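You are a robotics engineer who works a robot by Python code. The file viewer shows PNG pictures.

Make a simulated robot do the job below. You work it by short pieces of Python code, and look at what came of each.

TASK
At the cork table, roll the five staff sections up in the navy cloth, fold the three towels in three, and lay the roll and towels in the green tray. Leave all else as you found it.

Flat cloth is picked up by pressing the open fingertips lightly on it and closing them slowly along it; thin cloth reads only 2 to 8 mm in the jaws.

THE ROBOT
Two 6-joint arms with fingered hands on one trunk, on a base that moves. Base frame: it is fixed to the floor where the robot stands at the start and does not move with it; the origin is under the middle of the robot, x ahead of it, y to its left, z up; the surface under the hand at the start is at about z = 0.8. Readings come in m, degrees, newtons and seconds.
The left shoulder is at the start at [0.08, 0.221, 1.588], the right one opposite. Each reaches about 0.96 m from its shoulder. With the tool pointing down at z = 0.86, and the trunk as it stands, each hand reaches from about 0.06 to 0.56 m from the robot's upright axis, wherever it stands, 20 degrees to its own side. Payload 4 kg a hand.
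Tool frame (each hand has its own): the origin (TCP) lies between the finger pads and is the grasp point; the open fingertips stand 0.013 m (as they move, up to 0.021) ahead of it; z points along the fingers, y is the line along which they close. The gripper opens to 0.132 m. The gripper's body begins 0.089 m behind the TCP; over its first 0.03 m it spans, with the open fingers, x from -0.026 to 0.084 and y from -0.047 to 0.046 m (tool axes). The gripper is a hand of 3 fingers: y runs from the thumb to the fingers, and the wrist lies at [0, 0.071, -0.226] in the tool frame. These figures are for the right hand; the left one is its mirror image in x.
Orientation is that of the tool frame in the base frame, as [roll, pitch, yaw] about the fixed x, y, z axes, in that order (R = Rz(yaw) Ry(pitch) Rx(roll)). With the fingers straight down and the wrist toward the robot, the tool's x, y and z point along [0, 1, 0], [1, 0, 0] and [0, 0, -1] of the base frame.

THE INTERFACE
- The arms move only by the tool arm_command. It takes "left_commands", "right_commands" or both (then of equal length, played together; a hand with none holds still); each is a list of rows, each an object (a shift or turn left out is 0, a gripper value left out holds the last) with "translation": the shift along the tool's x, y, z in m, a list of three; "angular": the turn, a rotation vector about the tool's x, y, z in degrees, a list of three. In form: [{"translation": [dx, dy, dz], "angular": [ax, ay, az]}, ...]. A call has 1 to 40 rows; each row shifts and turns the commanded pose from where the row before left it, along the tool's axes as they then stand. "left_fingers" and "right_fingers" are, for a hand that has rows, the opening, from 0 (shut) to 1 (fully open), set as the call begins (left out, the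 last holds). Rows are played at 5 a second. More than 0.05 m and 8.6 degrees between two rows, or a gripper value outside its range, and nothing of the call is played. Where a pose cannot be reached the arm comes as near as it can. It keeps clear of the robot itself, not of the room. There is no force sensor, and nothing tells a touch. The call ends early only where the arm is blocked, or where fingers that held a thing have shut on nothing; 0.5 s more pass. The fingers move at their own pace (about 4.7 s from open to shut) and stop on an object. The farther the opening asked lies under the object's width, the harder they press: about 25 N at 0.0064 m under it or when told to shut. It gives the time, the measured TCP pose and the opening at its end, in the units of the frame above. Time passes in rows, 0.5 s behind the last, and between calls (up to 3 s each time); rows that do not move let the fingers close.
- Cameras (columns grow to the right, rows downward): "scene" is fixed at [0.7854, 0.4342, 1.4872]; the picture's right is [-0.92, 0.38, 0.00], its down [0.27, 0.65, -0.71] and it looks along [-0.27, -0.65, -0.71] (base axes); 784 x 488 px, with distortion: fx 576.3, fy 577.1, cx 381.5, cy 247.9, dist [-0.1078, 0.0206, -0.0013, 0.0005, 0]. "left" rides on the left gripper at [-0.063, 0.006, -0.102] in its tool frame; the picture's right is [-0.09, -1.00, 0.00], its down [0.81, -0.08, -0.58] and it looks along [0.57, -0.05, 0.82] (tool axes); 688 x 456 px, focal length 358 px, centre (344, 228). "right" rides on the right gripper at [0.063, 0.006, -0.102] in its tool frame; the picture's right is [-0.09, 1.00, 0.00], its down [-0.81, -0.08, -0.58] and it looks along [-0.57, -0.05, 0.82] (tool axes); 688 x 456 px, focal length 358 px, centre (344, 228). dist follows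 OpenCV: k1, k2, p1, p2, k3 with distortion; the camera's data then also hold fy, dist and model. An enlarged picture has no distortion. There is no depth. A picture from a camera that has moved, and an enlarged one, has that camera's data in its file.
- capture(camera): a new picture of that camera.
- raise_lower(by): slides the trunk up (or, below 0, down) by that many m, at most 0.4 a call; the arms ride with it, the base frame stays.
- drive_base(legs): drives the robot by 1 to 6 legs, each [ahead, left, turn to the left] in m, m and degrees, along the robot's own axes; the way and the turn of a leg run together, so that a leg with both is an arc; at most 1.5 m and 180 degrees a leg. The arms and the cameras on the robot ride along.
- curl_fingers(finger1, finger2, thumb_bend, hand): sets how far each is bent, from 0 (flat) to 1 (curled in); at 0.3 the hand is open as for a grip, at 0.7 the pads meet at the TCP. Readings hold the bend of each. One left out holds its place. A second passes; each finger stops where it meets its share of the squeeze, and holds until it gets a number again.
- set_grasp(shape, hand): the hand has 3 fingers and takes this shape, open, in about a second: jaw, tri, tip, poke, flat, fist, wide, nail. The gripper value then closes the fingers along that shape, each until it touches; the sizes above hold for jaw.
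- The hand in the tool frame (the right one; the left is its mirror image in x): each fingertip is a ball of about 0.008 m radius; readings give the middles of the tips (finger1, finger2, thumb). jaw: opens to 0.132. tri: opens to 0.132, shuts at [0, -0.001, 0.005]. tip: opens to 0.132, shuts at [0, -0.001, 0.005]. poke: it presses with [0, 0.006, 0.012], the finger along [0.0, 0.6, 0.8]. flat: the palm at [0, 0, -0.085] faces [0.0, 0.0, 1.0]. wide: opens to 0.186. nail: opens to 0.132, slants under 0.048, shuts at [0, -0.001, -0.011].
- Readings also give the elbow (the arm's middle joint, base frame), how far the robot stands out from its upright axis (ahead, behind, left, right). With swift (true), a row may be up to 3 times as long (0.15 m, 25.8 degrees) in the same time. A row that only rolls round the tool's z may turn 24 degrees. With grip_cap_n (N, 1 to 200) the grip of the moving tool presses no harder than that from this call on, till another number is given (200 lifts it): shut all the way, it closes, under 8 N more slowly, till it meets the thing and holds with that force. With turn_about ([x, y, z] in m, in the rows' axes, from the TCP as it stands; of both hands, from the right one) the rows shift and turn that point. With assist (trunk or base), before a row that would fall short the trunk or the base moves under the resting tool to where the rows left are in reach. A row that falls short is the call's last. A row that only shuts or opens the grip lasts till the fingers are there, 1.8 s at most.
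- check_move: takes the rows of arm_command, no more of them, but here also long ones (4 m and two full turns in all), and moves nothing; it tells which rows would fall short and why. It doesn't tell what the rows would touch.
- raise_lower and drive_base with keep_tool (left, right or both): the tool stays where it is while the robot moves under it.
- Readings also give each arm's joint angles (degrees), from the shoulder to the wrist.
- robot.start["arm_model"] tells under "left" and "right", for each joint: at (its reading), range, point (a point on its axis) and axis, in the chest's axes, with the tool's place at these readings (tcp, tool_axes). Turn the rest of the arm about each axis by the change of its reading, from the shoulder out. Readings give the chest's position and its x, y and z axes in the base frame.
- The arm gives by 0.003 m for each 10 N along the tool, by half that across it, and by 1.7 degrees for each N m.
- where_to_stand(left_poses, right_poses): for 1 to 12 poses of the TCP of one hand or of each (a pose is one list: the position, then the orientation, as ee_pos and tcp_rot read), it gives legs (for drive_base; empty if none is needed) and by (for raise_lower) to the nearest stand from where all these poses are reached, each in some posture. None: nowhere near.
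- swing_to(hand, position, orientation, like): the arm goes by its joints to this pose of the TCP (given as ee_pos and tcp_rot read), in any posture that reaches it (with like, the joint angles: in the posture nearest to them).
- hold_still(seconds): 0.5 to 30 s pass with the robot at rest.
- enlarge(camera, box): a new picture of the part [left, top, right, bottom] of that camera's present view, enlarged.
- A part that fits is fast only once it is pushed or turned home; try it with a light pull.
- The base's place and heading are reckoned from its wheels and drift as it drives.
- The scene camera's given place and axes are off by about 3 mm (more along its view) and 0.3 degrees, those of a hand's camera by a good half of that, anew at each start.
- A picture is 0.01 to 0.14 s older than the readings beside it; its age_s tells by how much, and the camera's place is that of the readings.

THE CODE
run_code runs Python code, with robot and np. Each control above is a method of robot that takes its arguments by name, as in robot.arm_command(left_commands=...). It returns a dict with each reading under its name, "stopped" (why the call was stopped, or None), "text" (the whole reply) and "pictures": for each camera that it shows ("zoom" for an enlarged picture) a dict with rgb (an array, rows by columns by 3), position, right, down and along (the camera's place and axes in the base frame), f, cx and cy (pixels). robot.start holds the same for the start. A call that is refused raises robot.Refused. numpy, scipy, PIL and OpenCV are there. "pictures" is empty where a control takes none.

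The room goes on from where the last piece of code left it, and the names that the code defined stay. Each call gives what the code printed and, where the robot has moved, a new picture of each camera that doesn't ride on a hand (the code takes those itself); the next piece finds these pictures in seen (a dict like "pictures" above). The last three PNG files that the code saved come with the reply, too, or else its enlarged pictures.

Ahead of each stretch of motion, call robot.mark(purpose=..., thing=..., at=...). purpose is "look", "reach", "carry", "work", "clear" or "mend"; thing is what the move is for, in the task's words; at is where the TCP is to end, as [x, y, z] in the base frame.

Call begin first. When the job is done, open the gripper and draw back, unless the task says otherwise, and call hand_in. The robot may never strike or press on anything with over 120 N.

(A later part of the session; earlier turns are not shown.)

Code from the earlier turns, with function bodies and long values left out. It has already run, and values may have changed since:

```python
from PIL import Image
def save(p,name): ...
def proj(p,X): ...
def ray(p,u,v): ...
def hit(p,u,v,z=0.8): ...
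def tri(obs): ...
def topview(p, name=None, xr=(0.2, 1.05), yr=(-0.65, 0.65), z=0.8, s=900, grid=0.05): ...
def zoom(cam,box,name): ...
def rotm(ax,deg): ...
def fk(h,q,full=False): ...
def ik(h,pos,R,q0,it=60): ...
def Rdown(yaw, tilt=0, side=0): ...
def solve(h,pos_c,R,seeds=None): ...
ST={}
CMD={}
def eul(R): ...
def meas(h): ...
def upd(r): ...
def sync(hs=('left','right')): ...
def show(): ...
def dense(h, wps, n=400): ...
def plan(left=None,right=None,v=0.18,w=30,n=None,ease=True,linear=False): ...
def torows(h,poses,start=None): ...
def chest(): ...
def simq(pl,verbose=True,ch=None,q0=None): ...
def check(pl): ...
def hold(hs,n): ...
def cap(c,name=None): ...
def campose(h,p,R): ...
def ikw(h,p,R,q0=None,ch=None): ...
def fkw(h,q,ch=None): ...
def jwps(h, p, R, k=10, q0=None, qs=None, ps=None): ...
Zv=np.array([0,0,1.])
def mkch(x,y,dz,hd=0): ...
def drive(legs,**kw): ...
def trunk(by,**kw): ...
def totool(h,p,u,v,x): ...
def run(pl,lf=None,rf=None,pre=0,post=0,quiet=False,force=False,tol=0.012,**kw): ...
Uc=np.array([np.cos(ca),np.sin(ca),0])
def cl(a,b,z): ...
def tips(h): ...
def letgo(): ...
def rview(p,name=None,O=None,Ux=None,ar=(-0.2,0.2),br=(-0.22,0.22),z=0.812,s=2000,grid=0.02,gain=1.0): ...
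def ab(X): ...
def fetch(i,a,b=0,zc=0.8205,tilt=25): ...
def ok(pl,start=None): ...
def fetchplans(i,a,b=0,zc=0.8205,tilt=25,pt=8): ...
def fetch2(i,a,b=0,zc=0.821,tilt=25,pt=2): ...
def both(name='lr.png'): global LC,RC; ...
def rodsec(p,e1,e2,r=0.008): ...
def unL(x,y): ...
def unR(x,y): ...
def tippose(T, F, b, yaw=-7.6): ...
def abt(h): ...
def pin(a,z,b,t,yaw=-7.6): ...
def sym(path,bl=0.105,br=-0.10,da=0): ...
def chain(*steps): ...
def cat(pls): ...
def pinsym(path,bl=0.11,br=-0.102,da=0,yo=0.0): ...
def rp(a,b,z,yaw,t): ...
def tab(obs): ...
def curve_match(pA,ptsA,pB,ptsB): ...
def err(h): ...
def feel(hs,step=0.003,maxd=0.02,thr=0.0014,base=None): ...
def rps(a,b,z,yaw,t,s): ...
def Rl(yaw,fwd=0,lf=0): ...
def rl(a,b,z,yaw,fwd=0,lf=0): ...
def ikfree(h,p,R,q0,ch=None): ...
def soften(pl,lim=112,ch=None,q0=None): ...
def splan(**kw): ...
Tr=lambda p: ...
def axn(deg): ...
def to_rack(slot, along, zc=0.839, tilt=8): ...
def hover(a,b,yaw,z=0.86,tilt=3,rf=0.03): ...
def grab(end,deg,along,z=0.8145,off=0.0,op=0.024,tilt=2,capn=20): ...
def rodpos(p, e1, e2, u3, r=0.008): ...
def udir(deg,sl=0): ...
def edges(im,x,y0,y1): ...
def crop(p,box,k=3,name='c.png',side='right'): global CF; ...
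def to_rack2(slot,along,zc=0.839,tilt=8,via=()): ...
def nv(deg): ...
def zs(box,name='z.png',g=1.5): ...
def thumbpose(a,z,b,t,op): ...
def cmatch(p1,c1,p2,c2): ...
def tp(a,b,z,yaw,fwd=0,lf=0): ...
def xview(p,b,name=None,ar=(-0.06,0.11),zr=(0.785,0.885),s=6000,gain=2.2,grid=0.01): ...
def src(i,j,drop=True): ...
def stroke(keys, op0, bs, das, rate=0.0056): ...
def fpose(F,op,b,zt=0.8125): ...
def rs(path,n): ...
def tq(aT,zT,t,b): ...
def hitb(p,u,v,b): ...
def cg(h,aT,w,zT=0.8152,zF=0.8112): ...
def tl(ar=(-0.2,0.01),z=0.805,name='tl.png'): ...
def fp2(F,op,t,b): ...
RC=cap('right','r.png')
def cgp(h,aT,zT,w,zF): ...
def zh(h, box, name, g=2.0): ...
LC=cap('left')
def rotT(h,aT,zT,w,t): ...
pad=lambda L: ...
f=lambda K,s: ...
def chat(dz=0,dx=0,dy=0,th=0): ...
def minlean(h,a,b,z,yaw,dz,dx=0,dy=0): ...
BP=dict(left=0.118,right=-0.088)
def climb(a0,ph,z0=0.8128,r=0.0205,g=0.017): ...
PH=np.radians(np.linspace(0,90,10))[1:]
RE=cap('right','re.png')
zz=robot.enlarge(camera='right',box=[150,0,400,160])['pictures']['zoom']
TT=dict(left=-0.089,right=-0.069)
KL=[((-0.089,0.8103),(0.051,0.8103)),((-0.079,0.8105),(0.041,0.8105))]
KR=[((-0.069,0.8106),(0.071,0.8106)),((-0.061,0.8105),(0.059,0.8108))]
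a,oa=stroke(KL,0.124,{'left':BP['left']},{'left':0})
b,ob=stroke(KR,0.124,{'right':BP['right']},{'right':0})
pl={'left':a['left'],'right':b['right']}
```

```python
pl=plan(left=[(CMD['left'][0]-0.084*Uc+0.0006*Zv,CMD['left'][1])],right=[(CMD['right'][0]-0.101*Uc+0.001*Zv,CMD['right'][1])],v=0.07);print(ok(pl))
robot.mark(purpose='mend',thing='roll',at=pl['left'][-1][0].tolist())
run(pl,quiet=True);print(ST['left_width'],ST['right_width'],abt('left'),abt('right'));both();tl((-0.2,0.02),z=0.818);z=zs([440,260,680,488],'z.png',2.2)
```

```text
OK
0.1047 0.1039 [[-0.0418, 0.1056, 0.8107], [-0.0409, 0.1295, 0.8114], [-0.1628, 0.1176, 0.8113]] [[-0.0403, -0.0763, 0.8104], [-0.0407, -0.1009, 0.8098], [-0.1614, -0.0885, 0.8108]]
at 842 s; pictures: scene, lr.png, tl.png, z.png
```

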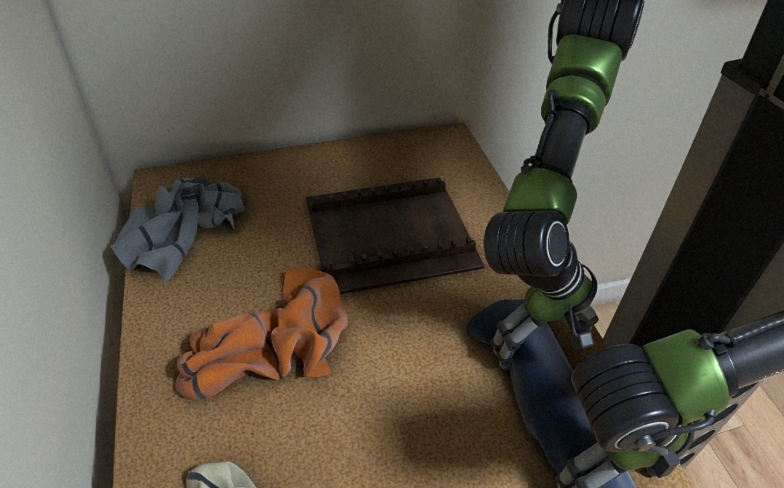

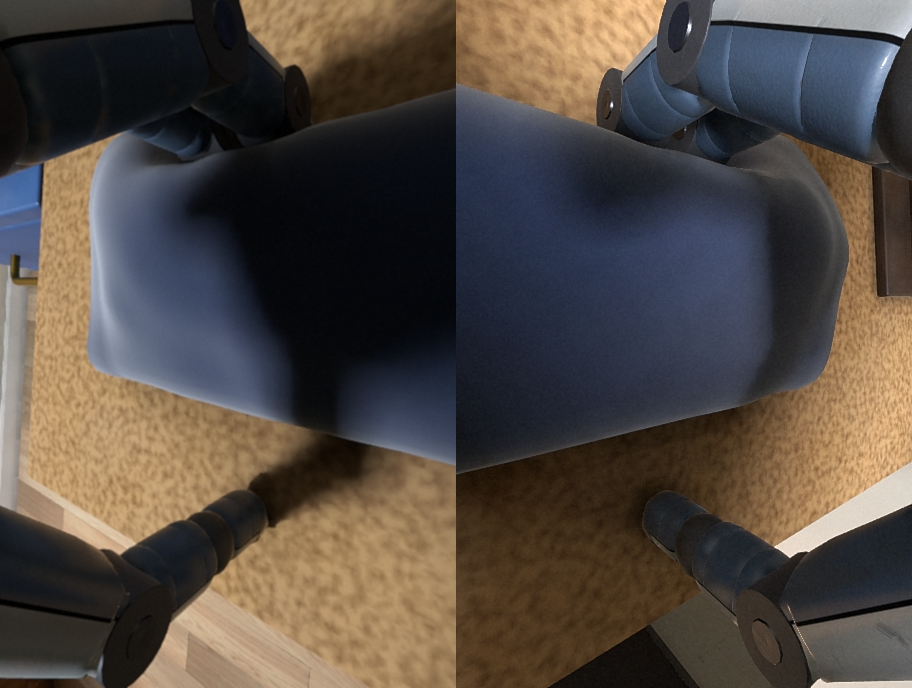

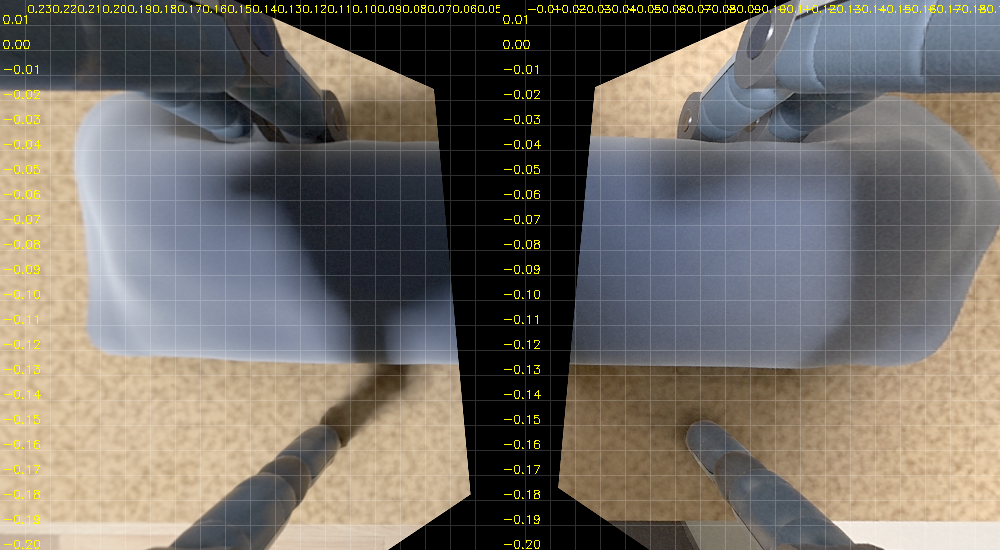

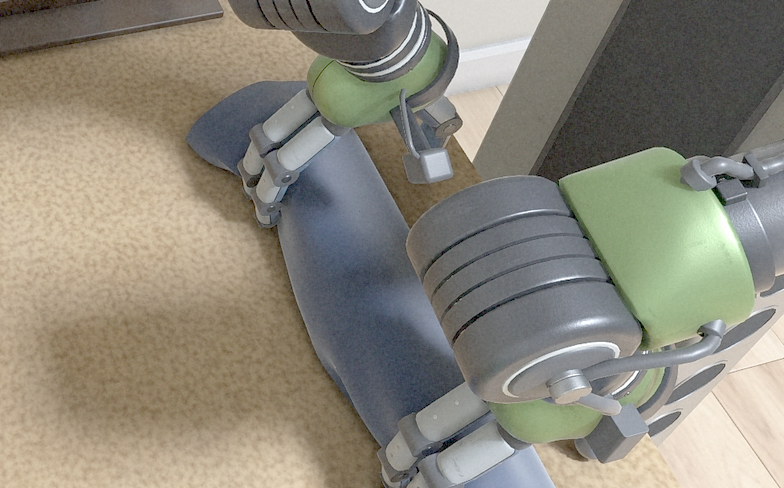

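```python
pl={}
for h in BP:
    rows=[];N=7
    for k in range(1,N+1):
        o=min(0.104+0.0056*k,0.124);s=k/N;e=s*s*(3-2*s);u=np.clip((k-2)/5,0,1);u=u*u*(3-2*u)
        rows.append(rotT(h,-0.161+0.027*e,0.811+0.002*e,o,15*u))
    pl[h]=rows
pl=soften(pl);print(ok(pl))
robot.mark(purpose='work',thing='roll',at=pl['left'][-1][0].tolist())
run(pl,lf=0.124,rf=0.124,quiet=True);print(ST['left_width'],ST['right_width'],abt('left'),abt('right'));both();tl((-0.18,0.04),z=0.82);z=zs([420,260,660,488],'z.png',2.2)
```

```text
OK
0.1237 0.1239 [[0.0014, 0.1058, 0.85], [0.0021, 0.1294, 0.8495], [-0.135, 0.1182, 0.8144]] [[0.0026, -0.0759, 0.8476], [0.0018, -0.0998, 0.8486], [-0.1341, -0.0876, 0.8124]]
at 844 s; pictures: scene, lr.png, tl.png, z.png
```

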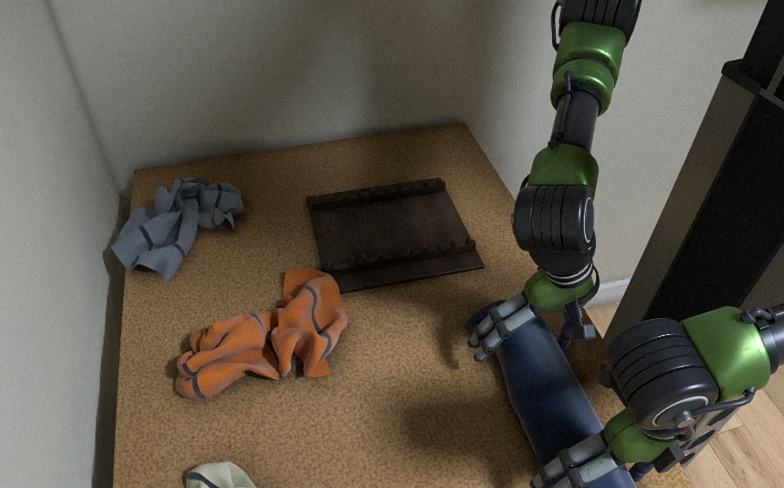

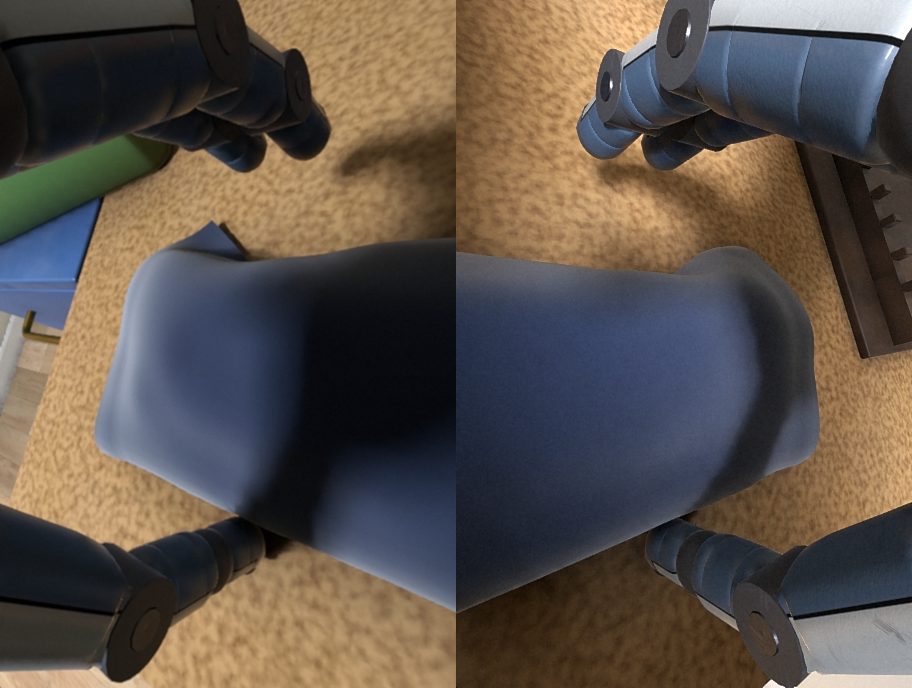

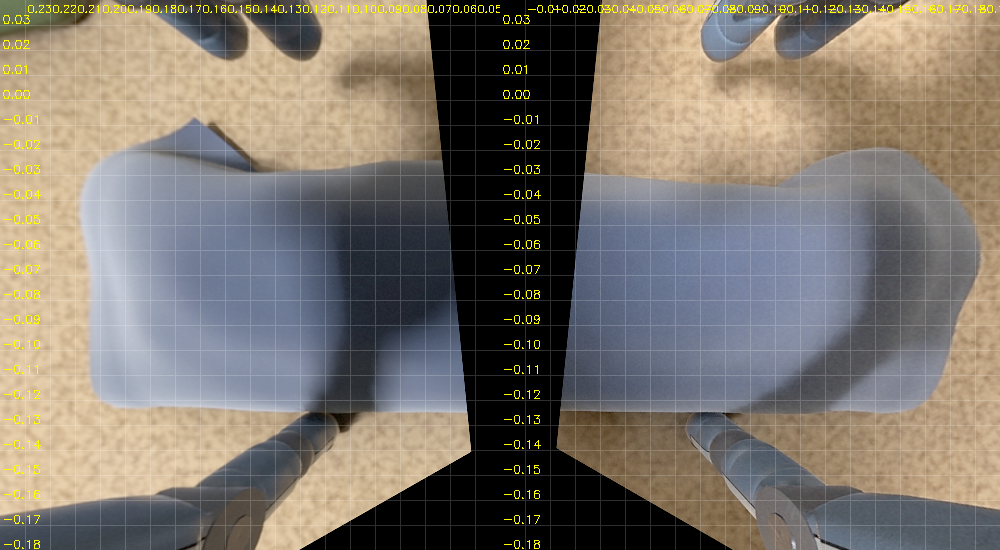

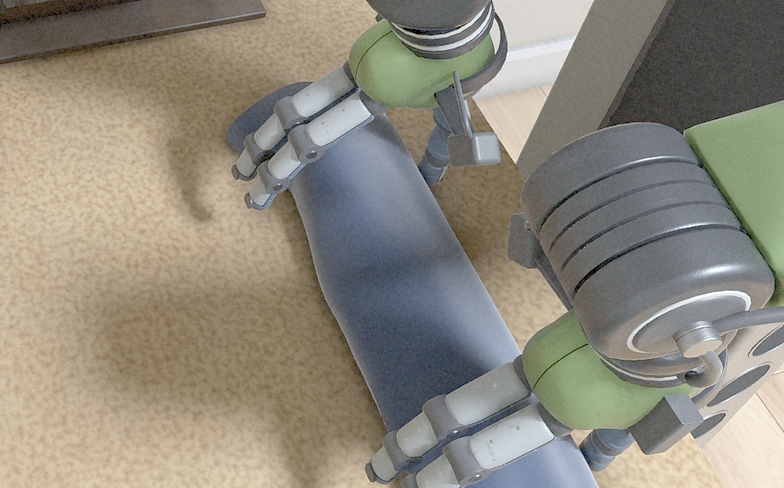

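```python
pl={h:[rotT(h,*climb(a0,ph,r=0.0195),0.124,15) for ph in PH] for h,a0 in(('left',-0.132),('right',-0.132))};pl=soften(pl);print(ok(pl))
robot.mark(purpose='work',thing='roll',at=pl['left'][-1][0].tolist())
run(pl,quiet=True);print(abt('left'),abt('right'),err('left'),err('right'));both();tl((-0.16,0.06),z=0.82);z=zs([400,260,640,488],'z.png',2.2)
```

```text
OK
[[0.0494, 0.1064, 0.869], [0.05, 0.13, 0.8686], [-0.0871, 0.1187, 0.8338]] [[0.0511, -0.0761, 0.867], [0.0502, -0.1, 0.868], [-0.0852, -0.0885, 0.8325]] [-0. -0.  0.] [ 0.001 -0.     0.   ]
at 846 s; pictures: scene, lr.png, tl.png, z.png
```

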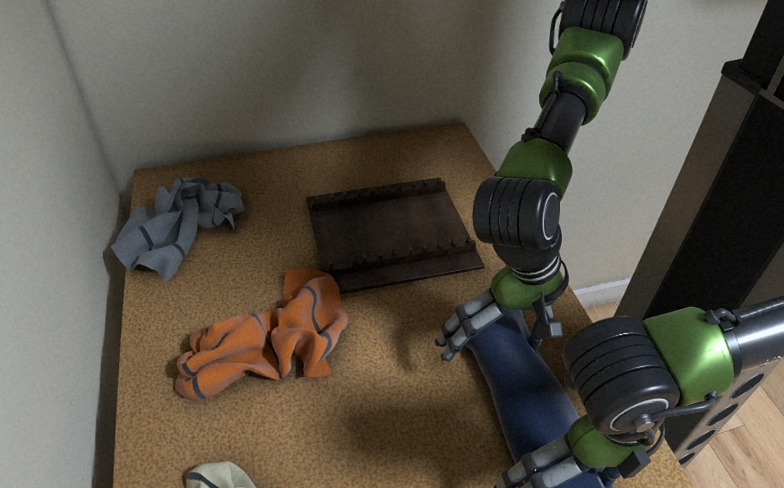

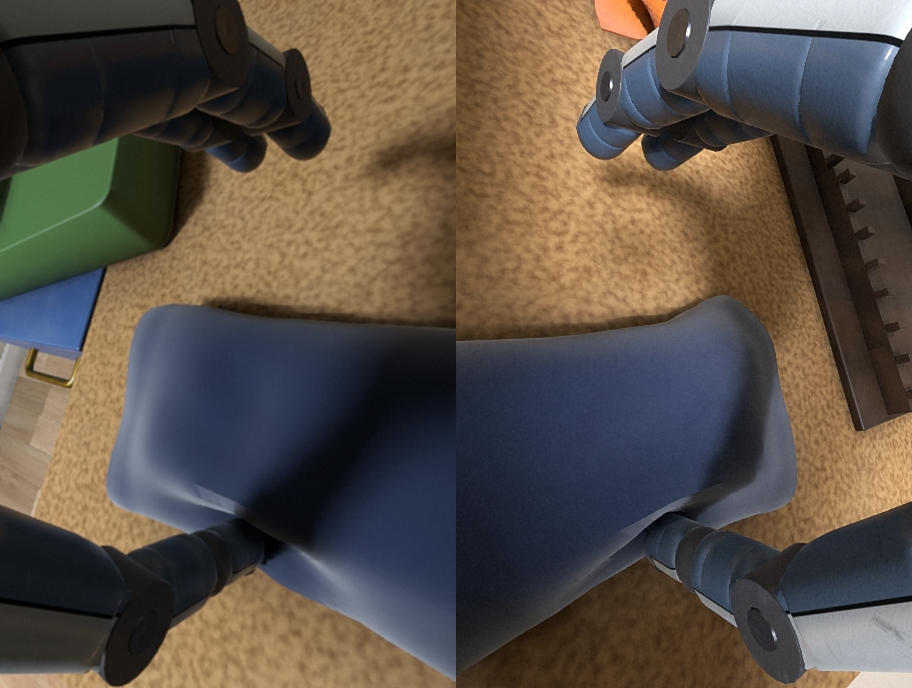

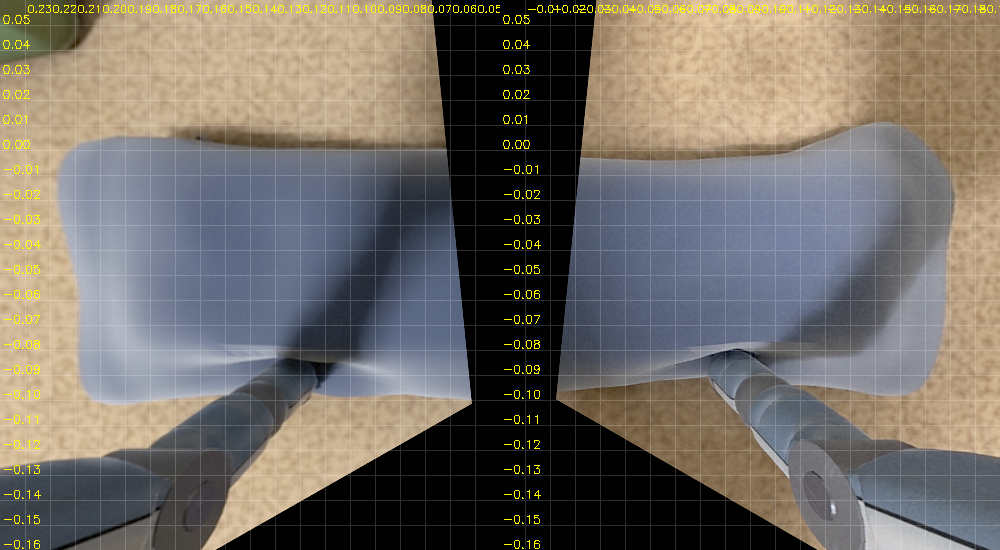

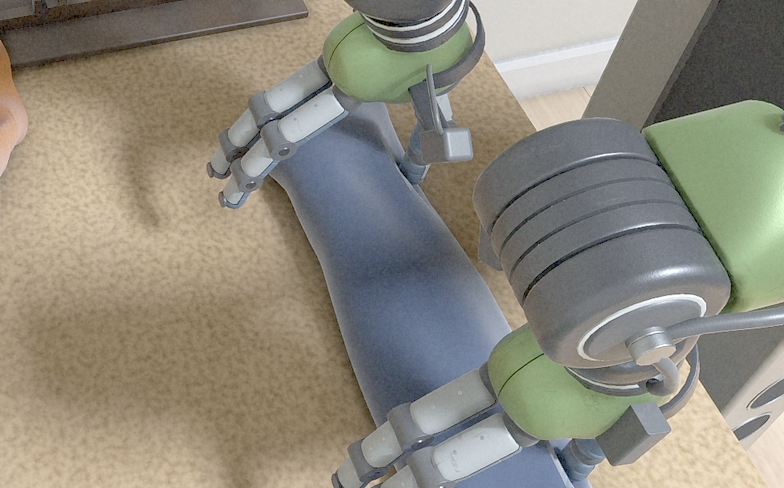

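```python
pl=splan(**{h:[rotT(h,-0.055,0.8345,0.124,15),rotT(h,-0.025,0.8335,0.124,15)] for h in BP},n=9);print(ok(pl))
robot.mark(purpose='work',thing='roll',at=pl['left'][-1][0].tolist())
run(pl,quiet=True);print(abt('left'),abt('right'),err('left'),err('right'));both();tl((-0.11,0.11),z=0.82);z=zs([370,260,610,488],'z.png',2.2)
```

```text
OK
[[0.1101, 0.1063, 0.8703], [0.1107, 0.1299, 0.8698], [-0.0265, 0.1183, 0.8355]] [[0.111, -0.0767, 0.8687], [0.1101, -0.1006, 0.8698], [-0.0255, -0.0891, 0.8348]] [-0.    -0.     0.001] [-0.    -0.001  0.001]
at 849 s; pictures: scene, lr.png, tl.png, z.png
```

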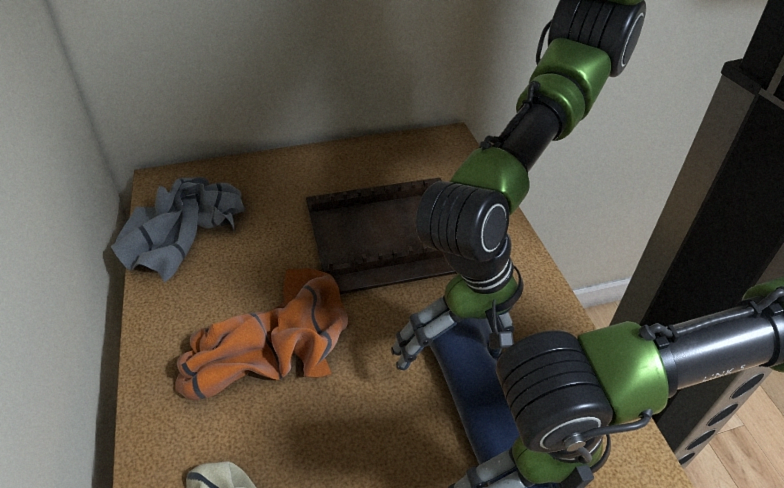

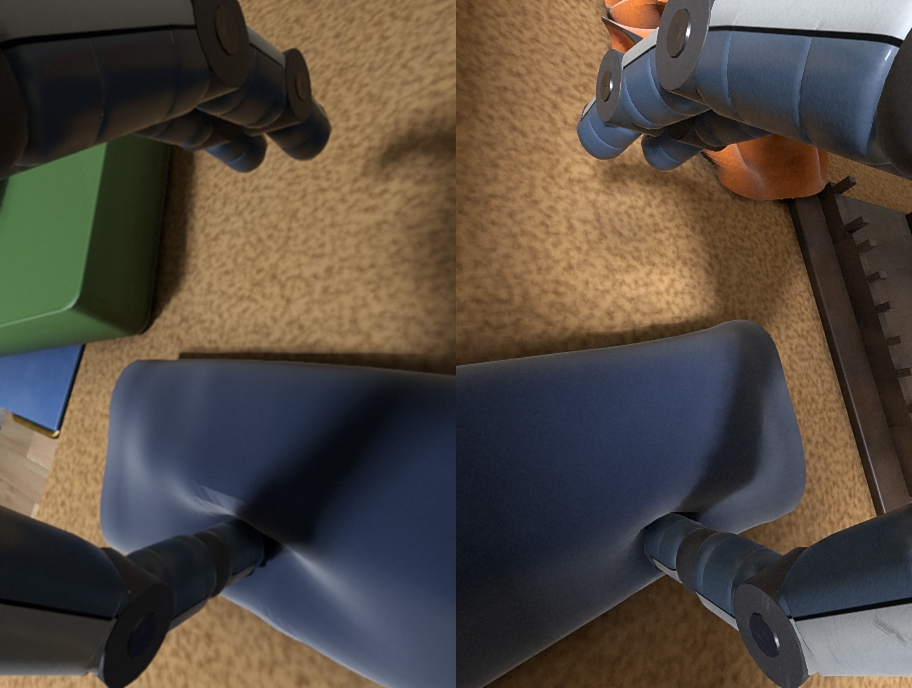

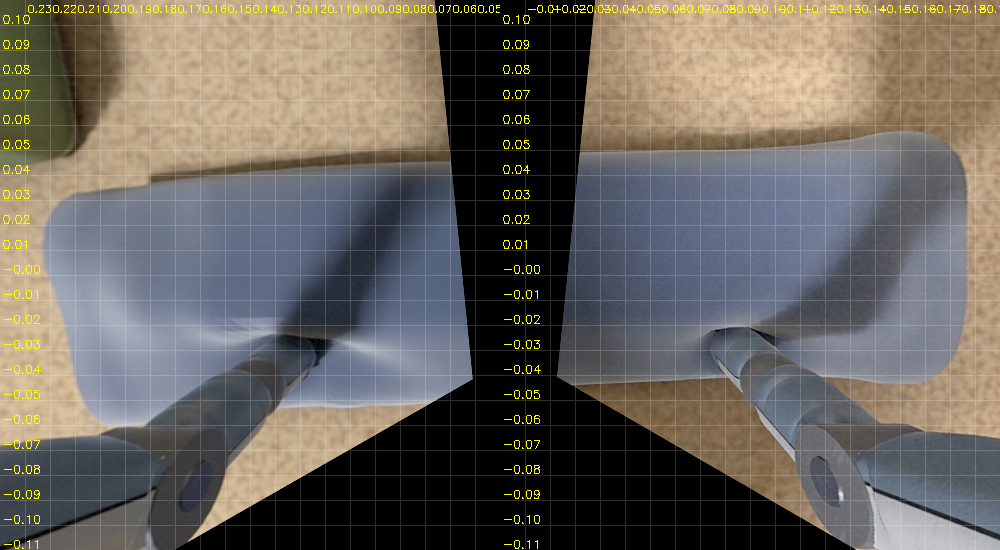

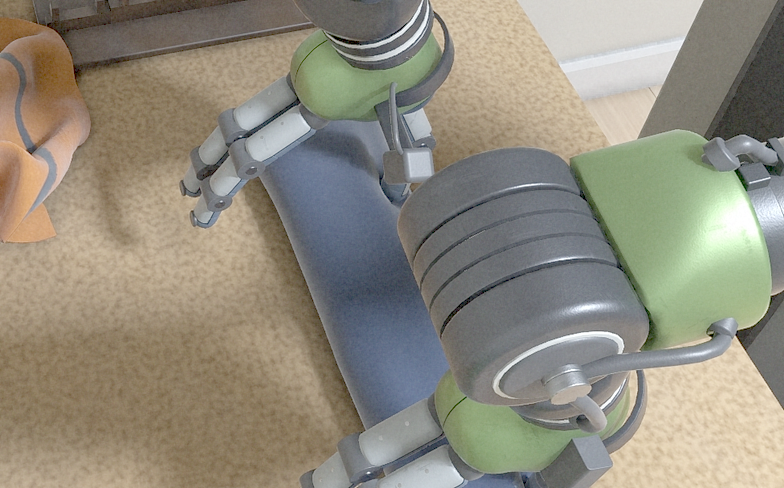

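```python
zt={h:0.8335 for h in BP};aT={h:-0.027 for h in BP}
for k in range(4):
    act=[h for h in BP if err(h)[2]<0.0017]
    if not act: break
    for h in act: zt[h]-=0.003
    run({h:[rotT(h,aT[h],zt[h],0.124,15)] for h in BP},quiet=True,force=True)
    print({h:(round(zt[h],4),abt(h)[2],round(err(h)[2]*1000,1)) for h in BP})
both();tl((-0.11,0.11),z=0.82)
```

```text
{'left': (0.8305, [-0.0281, 0.1176, 0.8322], np.float64(1.7)), 'right': (0.8305, [-0.0252, -0.0888, 0.8317], np.float64(1.7))}
at 849 s; pictures: scene, lr.png, tl.png
```

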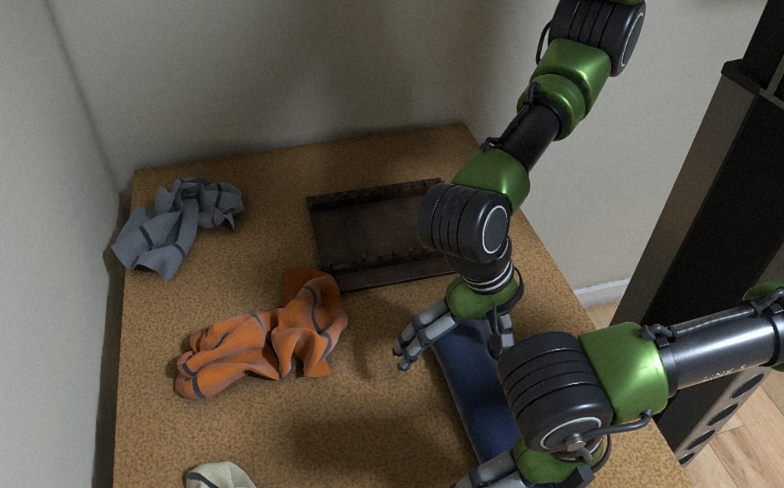

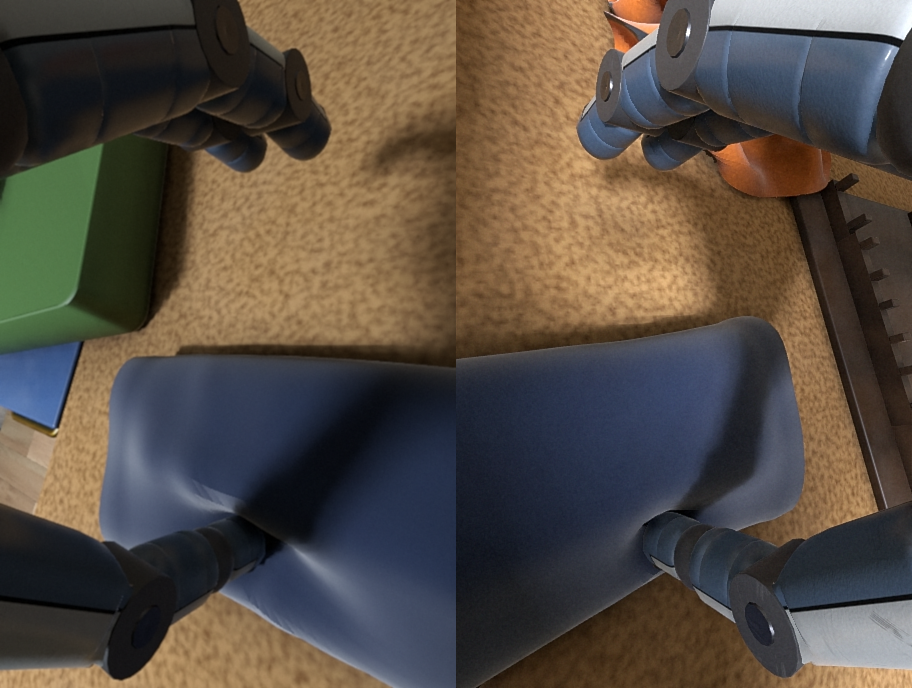

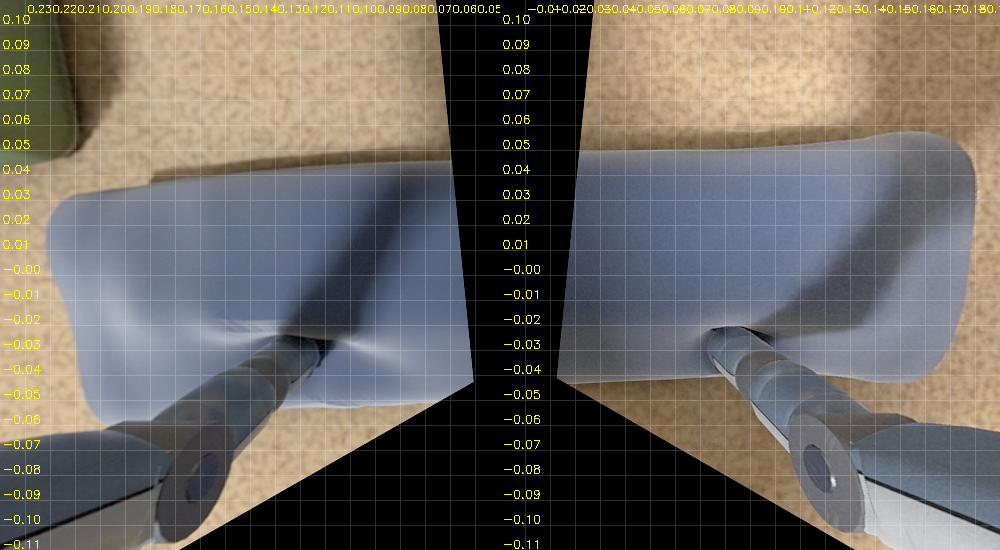

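```python
pl=splan(**{h:[rotT(h,0.025,0.8315,0.124,15)] for h in BP},n=8);print(ok(pl))
robot.mark(purpose='work',thing='roll',at=pl['left'][-1][0].tolist())
run(pl,quiet=True);print(abt('left'),abt('right'),err('left'),err('right'));both();tl((-0.08,0.14),z=0.82);z=zs([340,260,580,488],'z.png',2.2)
```

```text
OK
[[0.1598, 0.1063, 0.8686], [0.1604, 0.1299, 0.8681], [0.024, 0.1172, 0.8342]] [[0.162, -0.0759, 0.8676], [0.1611, -0.0998, 0.8687], [0.0262, -0.0873, 0.8337]] [-0.001 -0.     0.001] [0.001 0.    0.002]
at 852 s; pictures: scene, lr.png, tl.png, z.png
```

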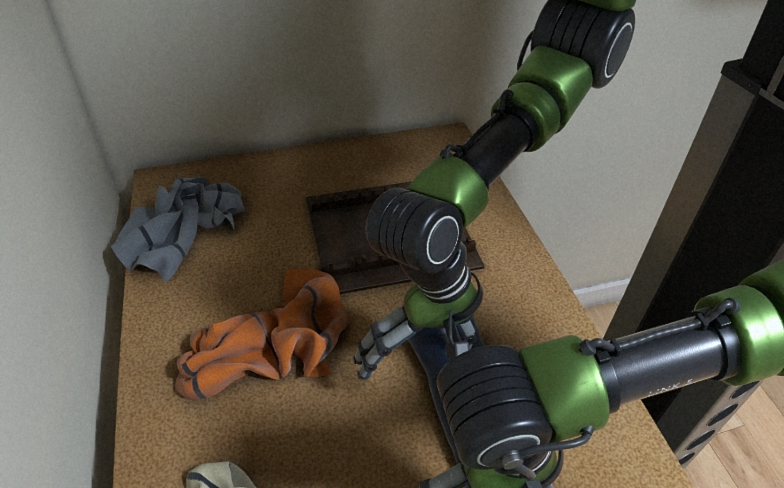

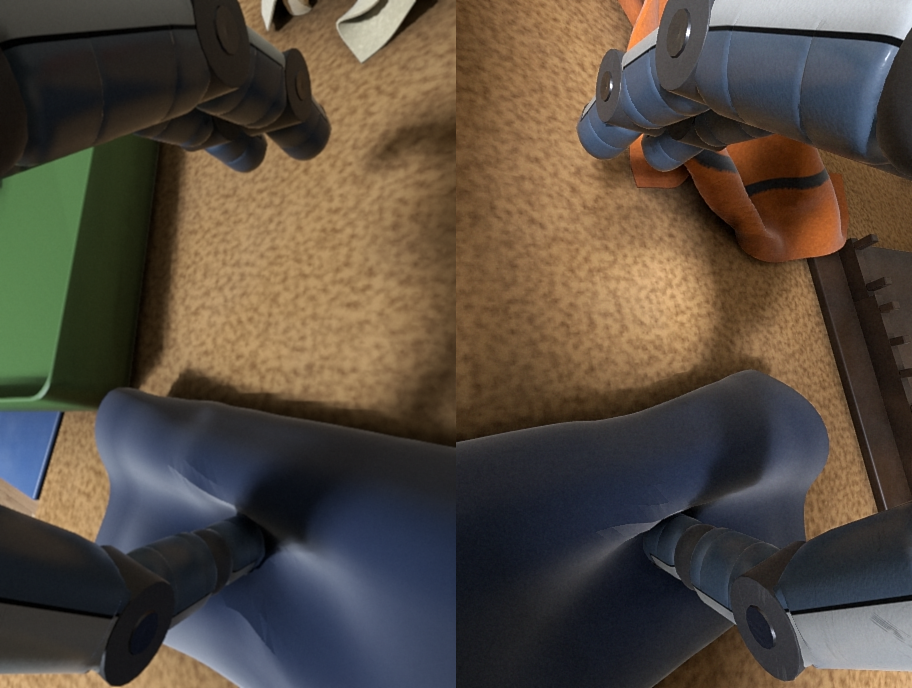

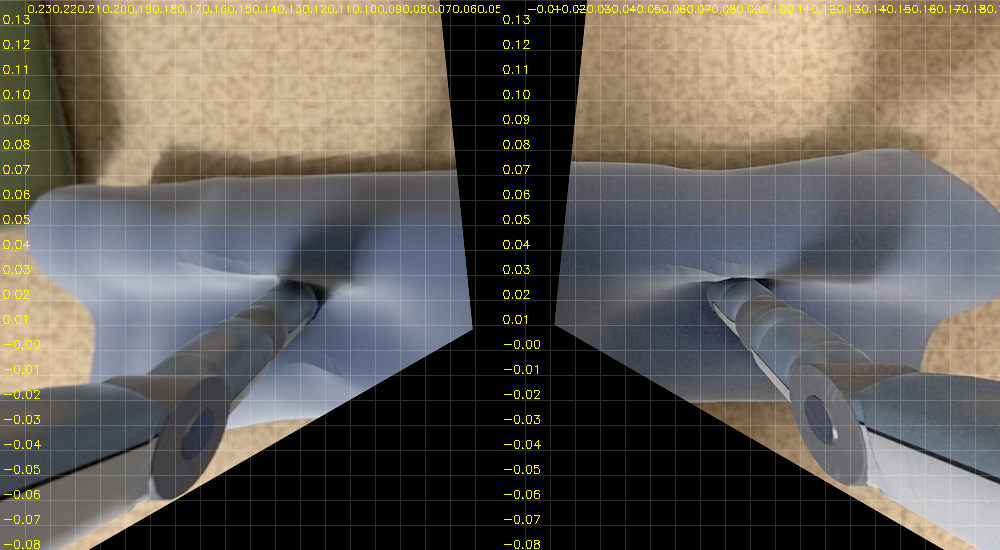

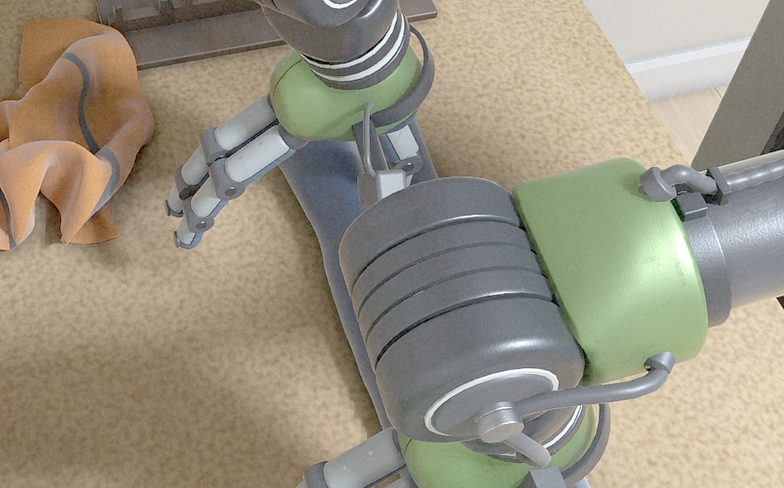

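```python
pl=splan(**{h:[rotT(h,0.073,0.833,0.124,15)] for h in BP},n=8);print(ok(pl))
robot.mark(purpose='work',thing='roll',at=pl['left'][-1][0].tolist())
run(pl,quiet=True);print(abt('left'),abt('right'),err('left'),err('right'));both();tl((-0.06,0.16),z=0.82);z=zs([320,260,560,488],'z.png',2.2)
```

```text
OK
[[0.2081, 0.1056, 0.8704], [0.2088, 0.1292, 0.87], [0.0736, 0.1167, 0.8343]] [[0.2101, -0.0756, 0.8715], [0.2093, -0.0995, 0.8725], [0.0724, -0.0882, 0.8402]] [-0.    -0.001  0.001] [0.001 0.    0.006]
at 854 s; pictures: scene, lr.png, tl.png, z.png
```

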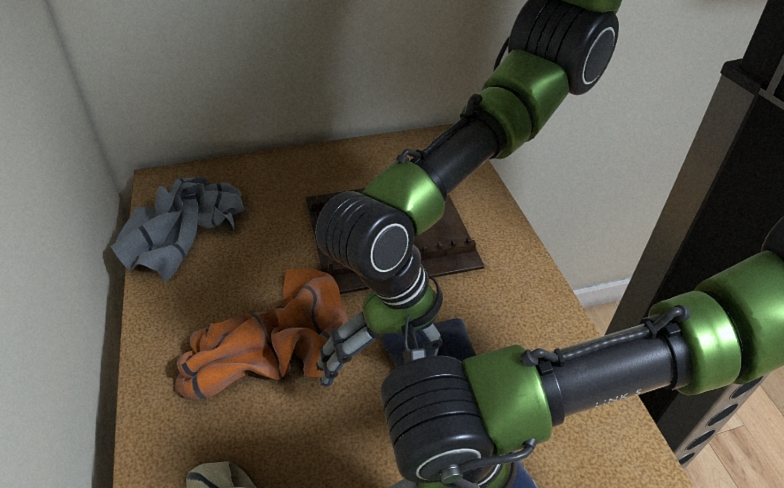

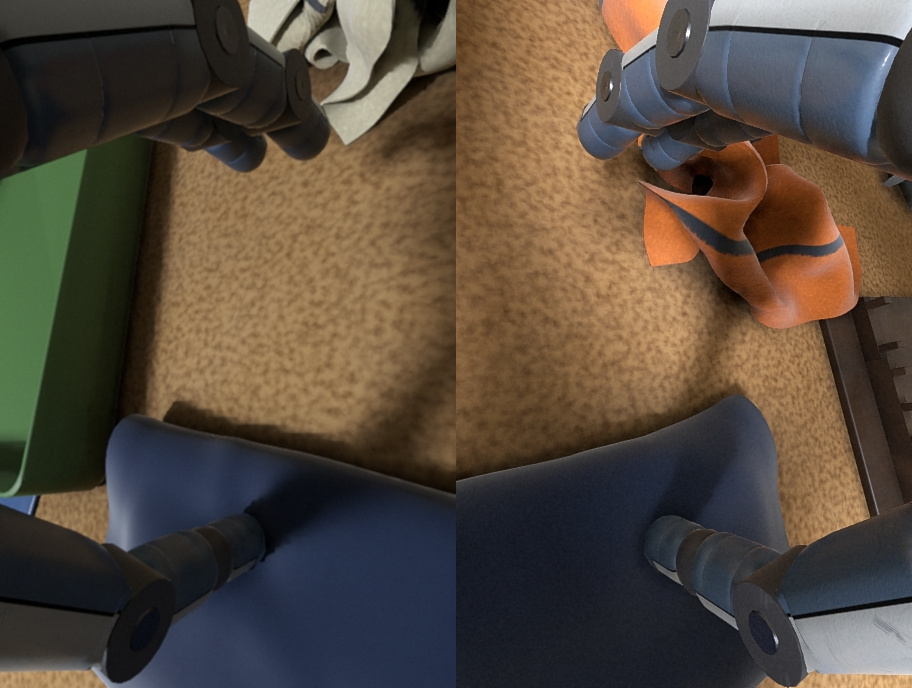

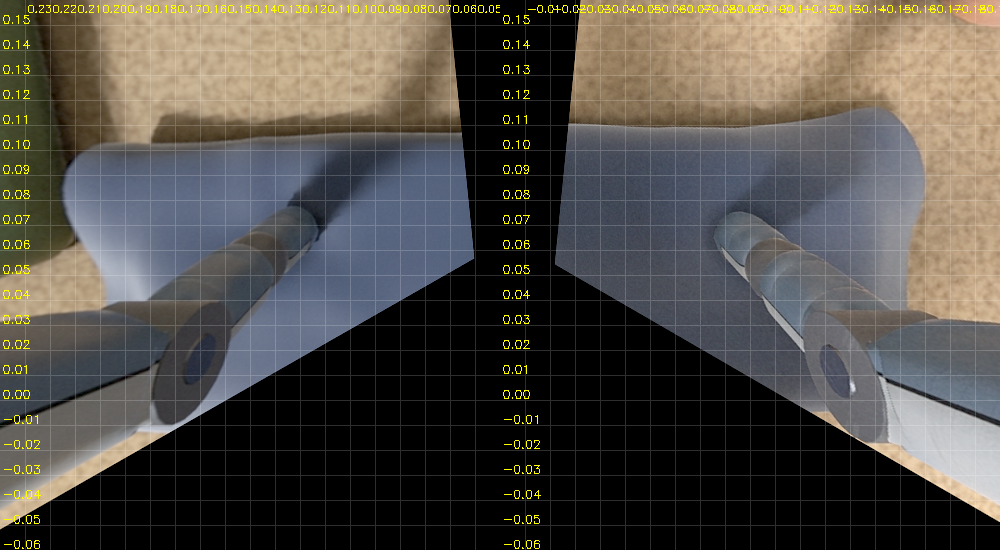

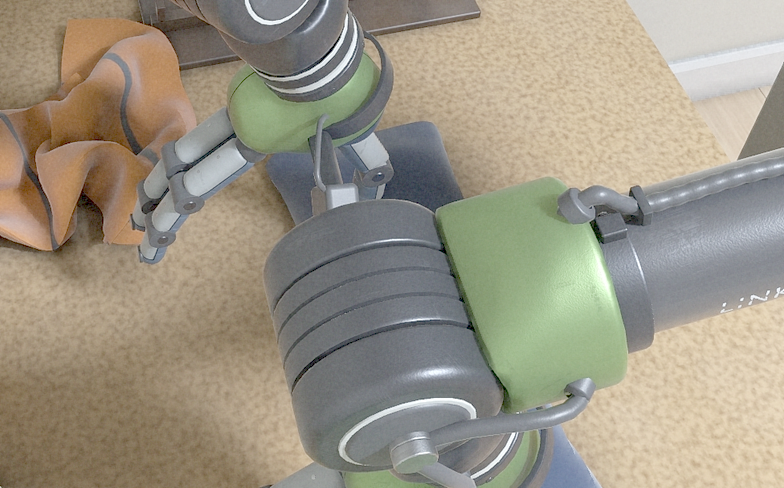

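```python
robot.mark(purpose='look',thing='roll',at=cl(0.06,-0.275,0.893).tolist())
pl=splan(left=[rotT('left',0.07,0.852,0.124,15),rotT('left',0.02,0.86,0.124,15),rotT('left',-0.02,0.853,0.124,15)],right=[rotT('right',0.068,0.858,0.124,16),rl(0.09,-0.18,0.905,-9,24,28),rl(0.065,-0.272,0.891,-10,30,60)],v=0.15,w=35);print(ok(pl))
print(min(min((p+R@np.array([0,y,0.004]))[2] for y in(-0.07,0.07)) for p,R in pl['right'][-6:]))
run(pl,quiet=True);both();RE=RC;xview(RE,-0.148,'xv.png',ar=(-0.04,0.13));print(ab(RE['position']))
zz=robot.enlarge(camera='right',box=[110,0,400,170])['pictures']['zoom'];Image.fromarray((255*(zz['rgb']/255.)**(1/2.4)).astype(np.uint8)).save('zz.png')
```

```text
OK
0.8548944332132169
[ 0.016 -0.327  0.986]
at 857 s; pictures: scene, lr.png, xv.png, zz.png
```

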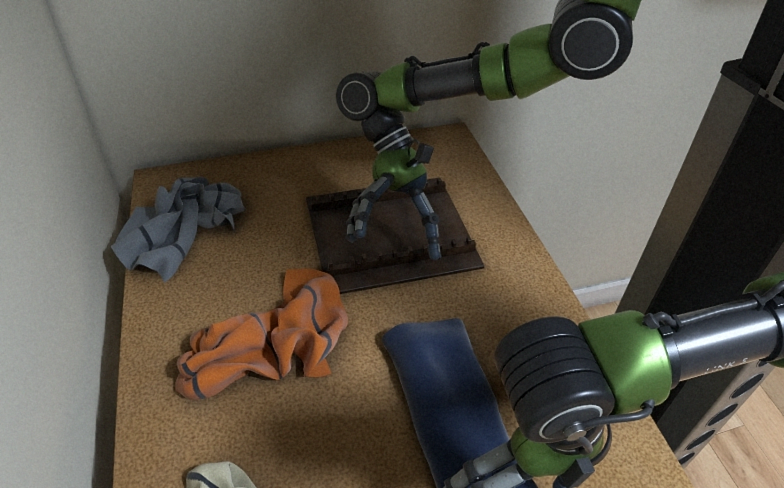

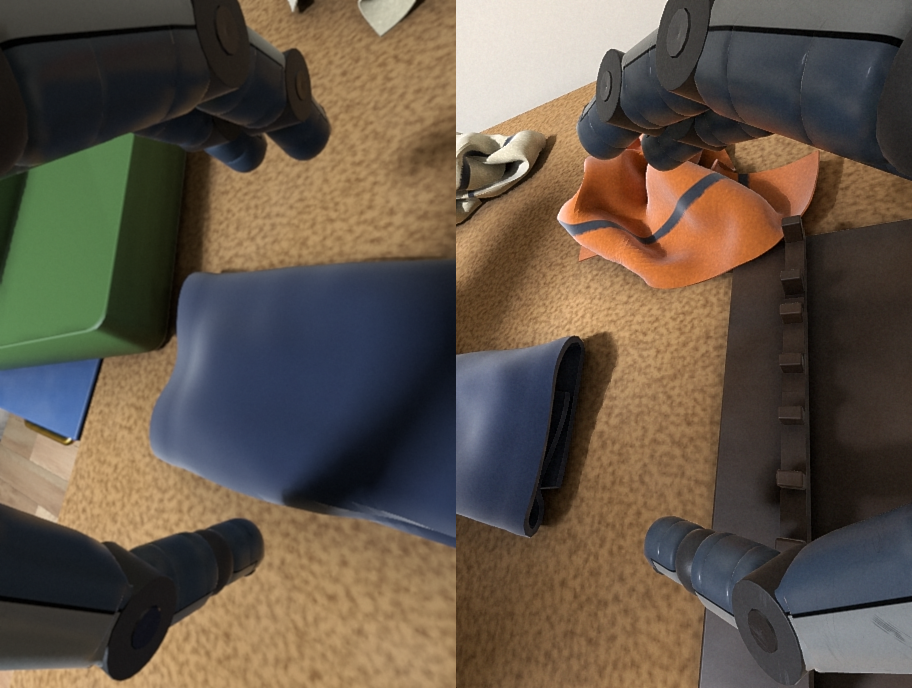

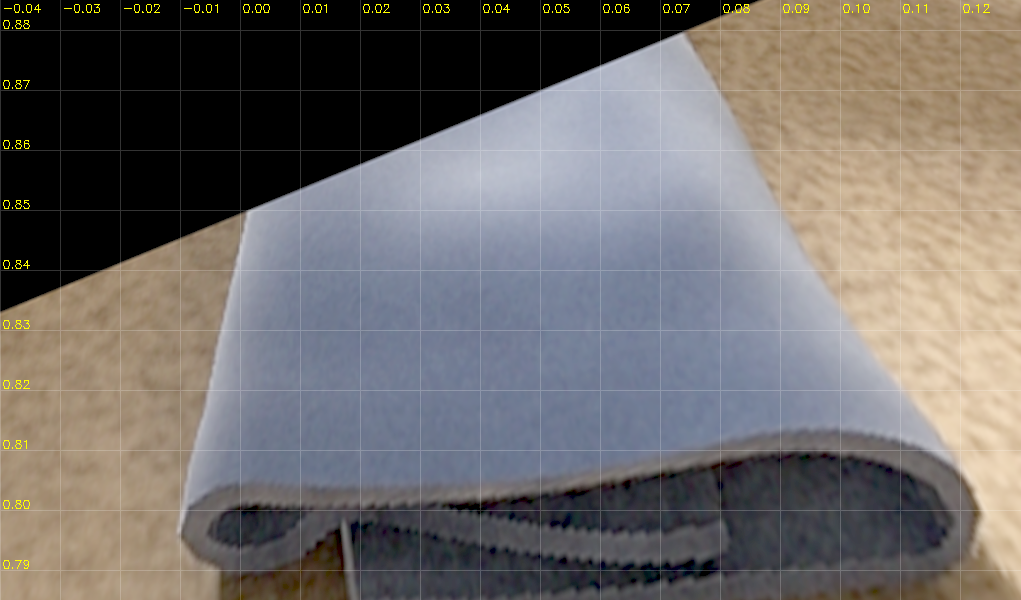

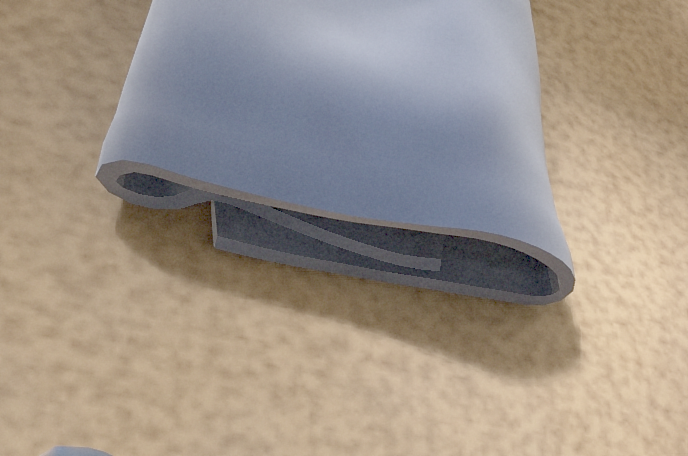

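```python
a=rview(LC,ar=(-0.06,0.15),br=(0.02,0.26),z=0.822,s=3500,gain=1.0,grid=0.01);a=np.clip(a.astype(float)*2.2,0,255).astype(np.uint8);Image.fromarray(a).save('a.png')
z=zs([360,290,560,488],'z.png',1.0);im=np.clip(z['rgb'].astype(float)*3,0,255).astype(np.uint8);Image.fromarray(im).save('z.png')
b=rview(z,ar=(-0.06,0.15),br=(-0.2,0.1),z=0.822,s=3000,gain=1.0,grid=0.01);Image.fromarray(np.clip(b.astype(float)*2.5,0,255).astype(np.uint8)).save('b.png')
```

```text
at 857 s; pictures: a.png, z.png, b.png
```

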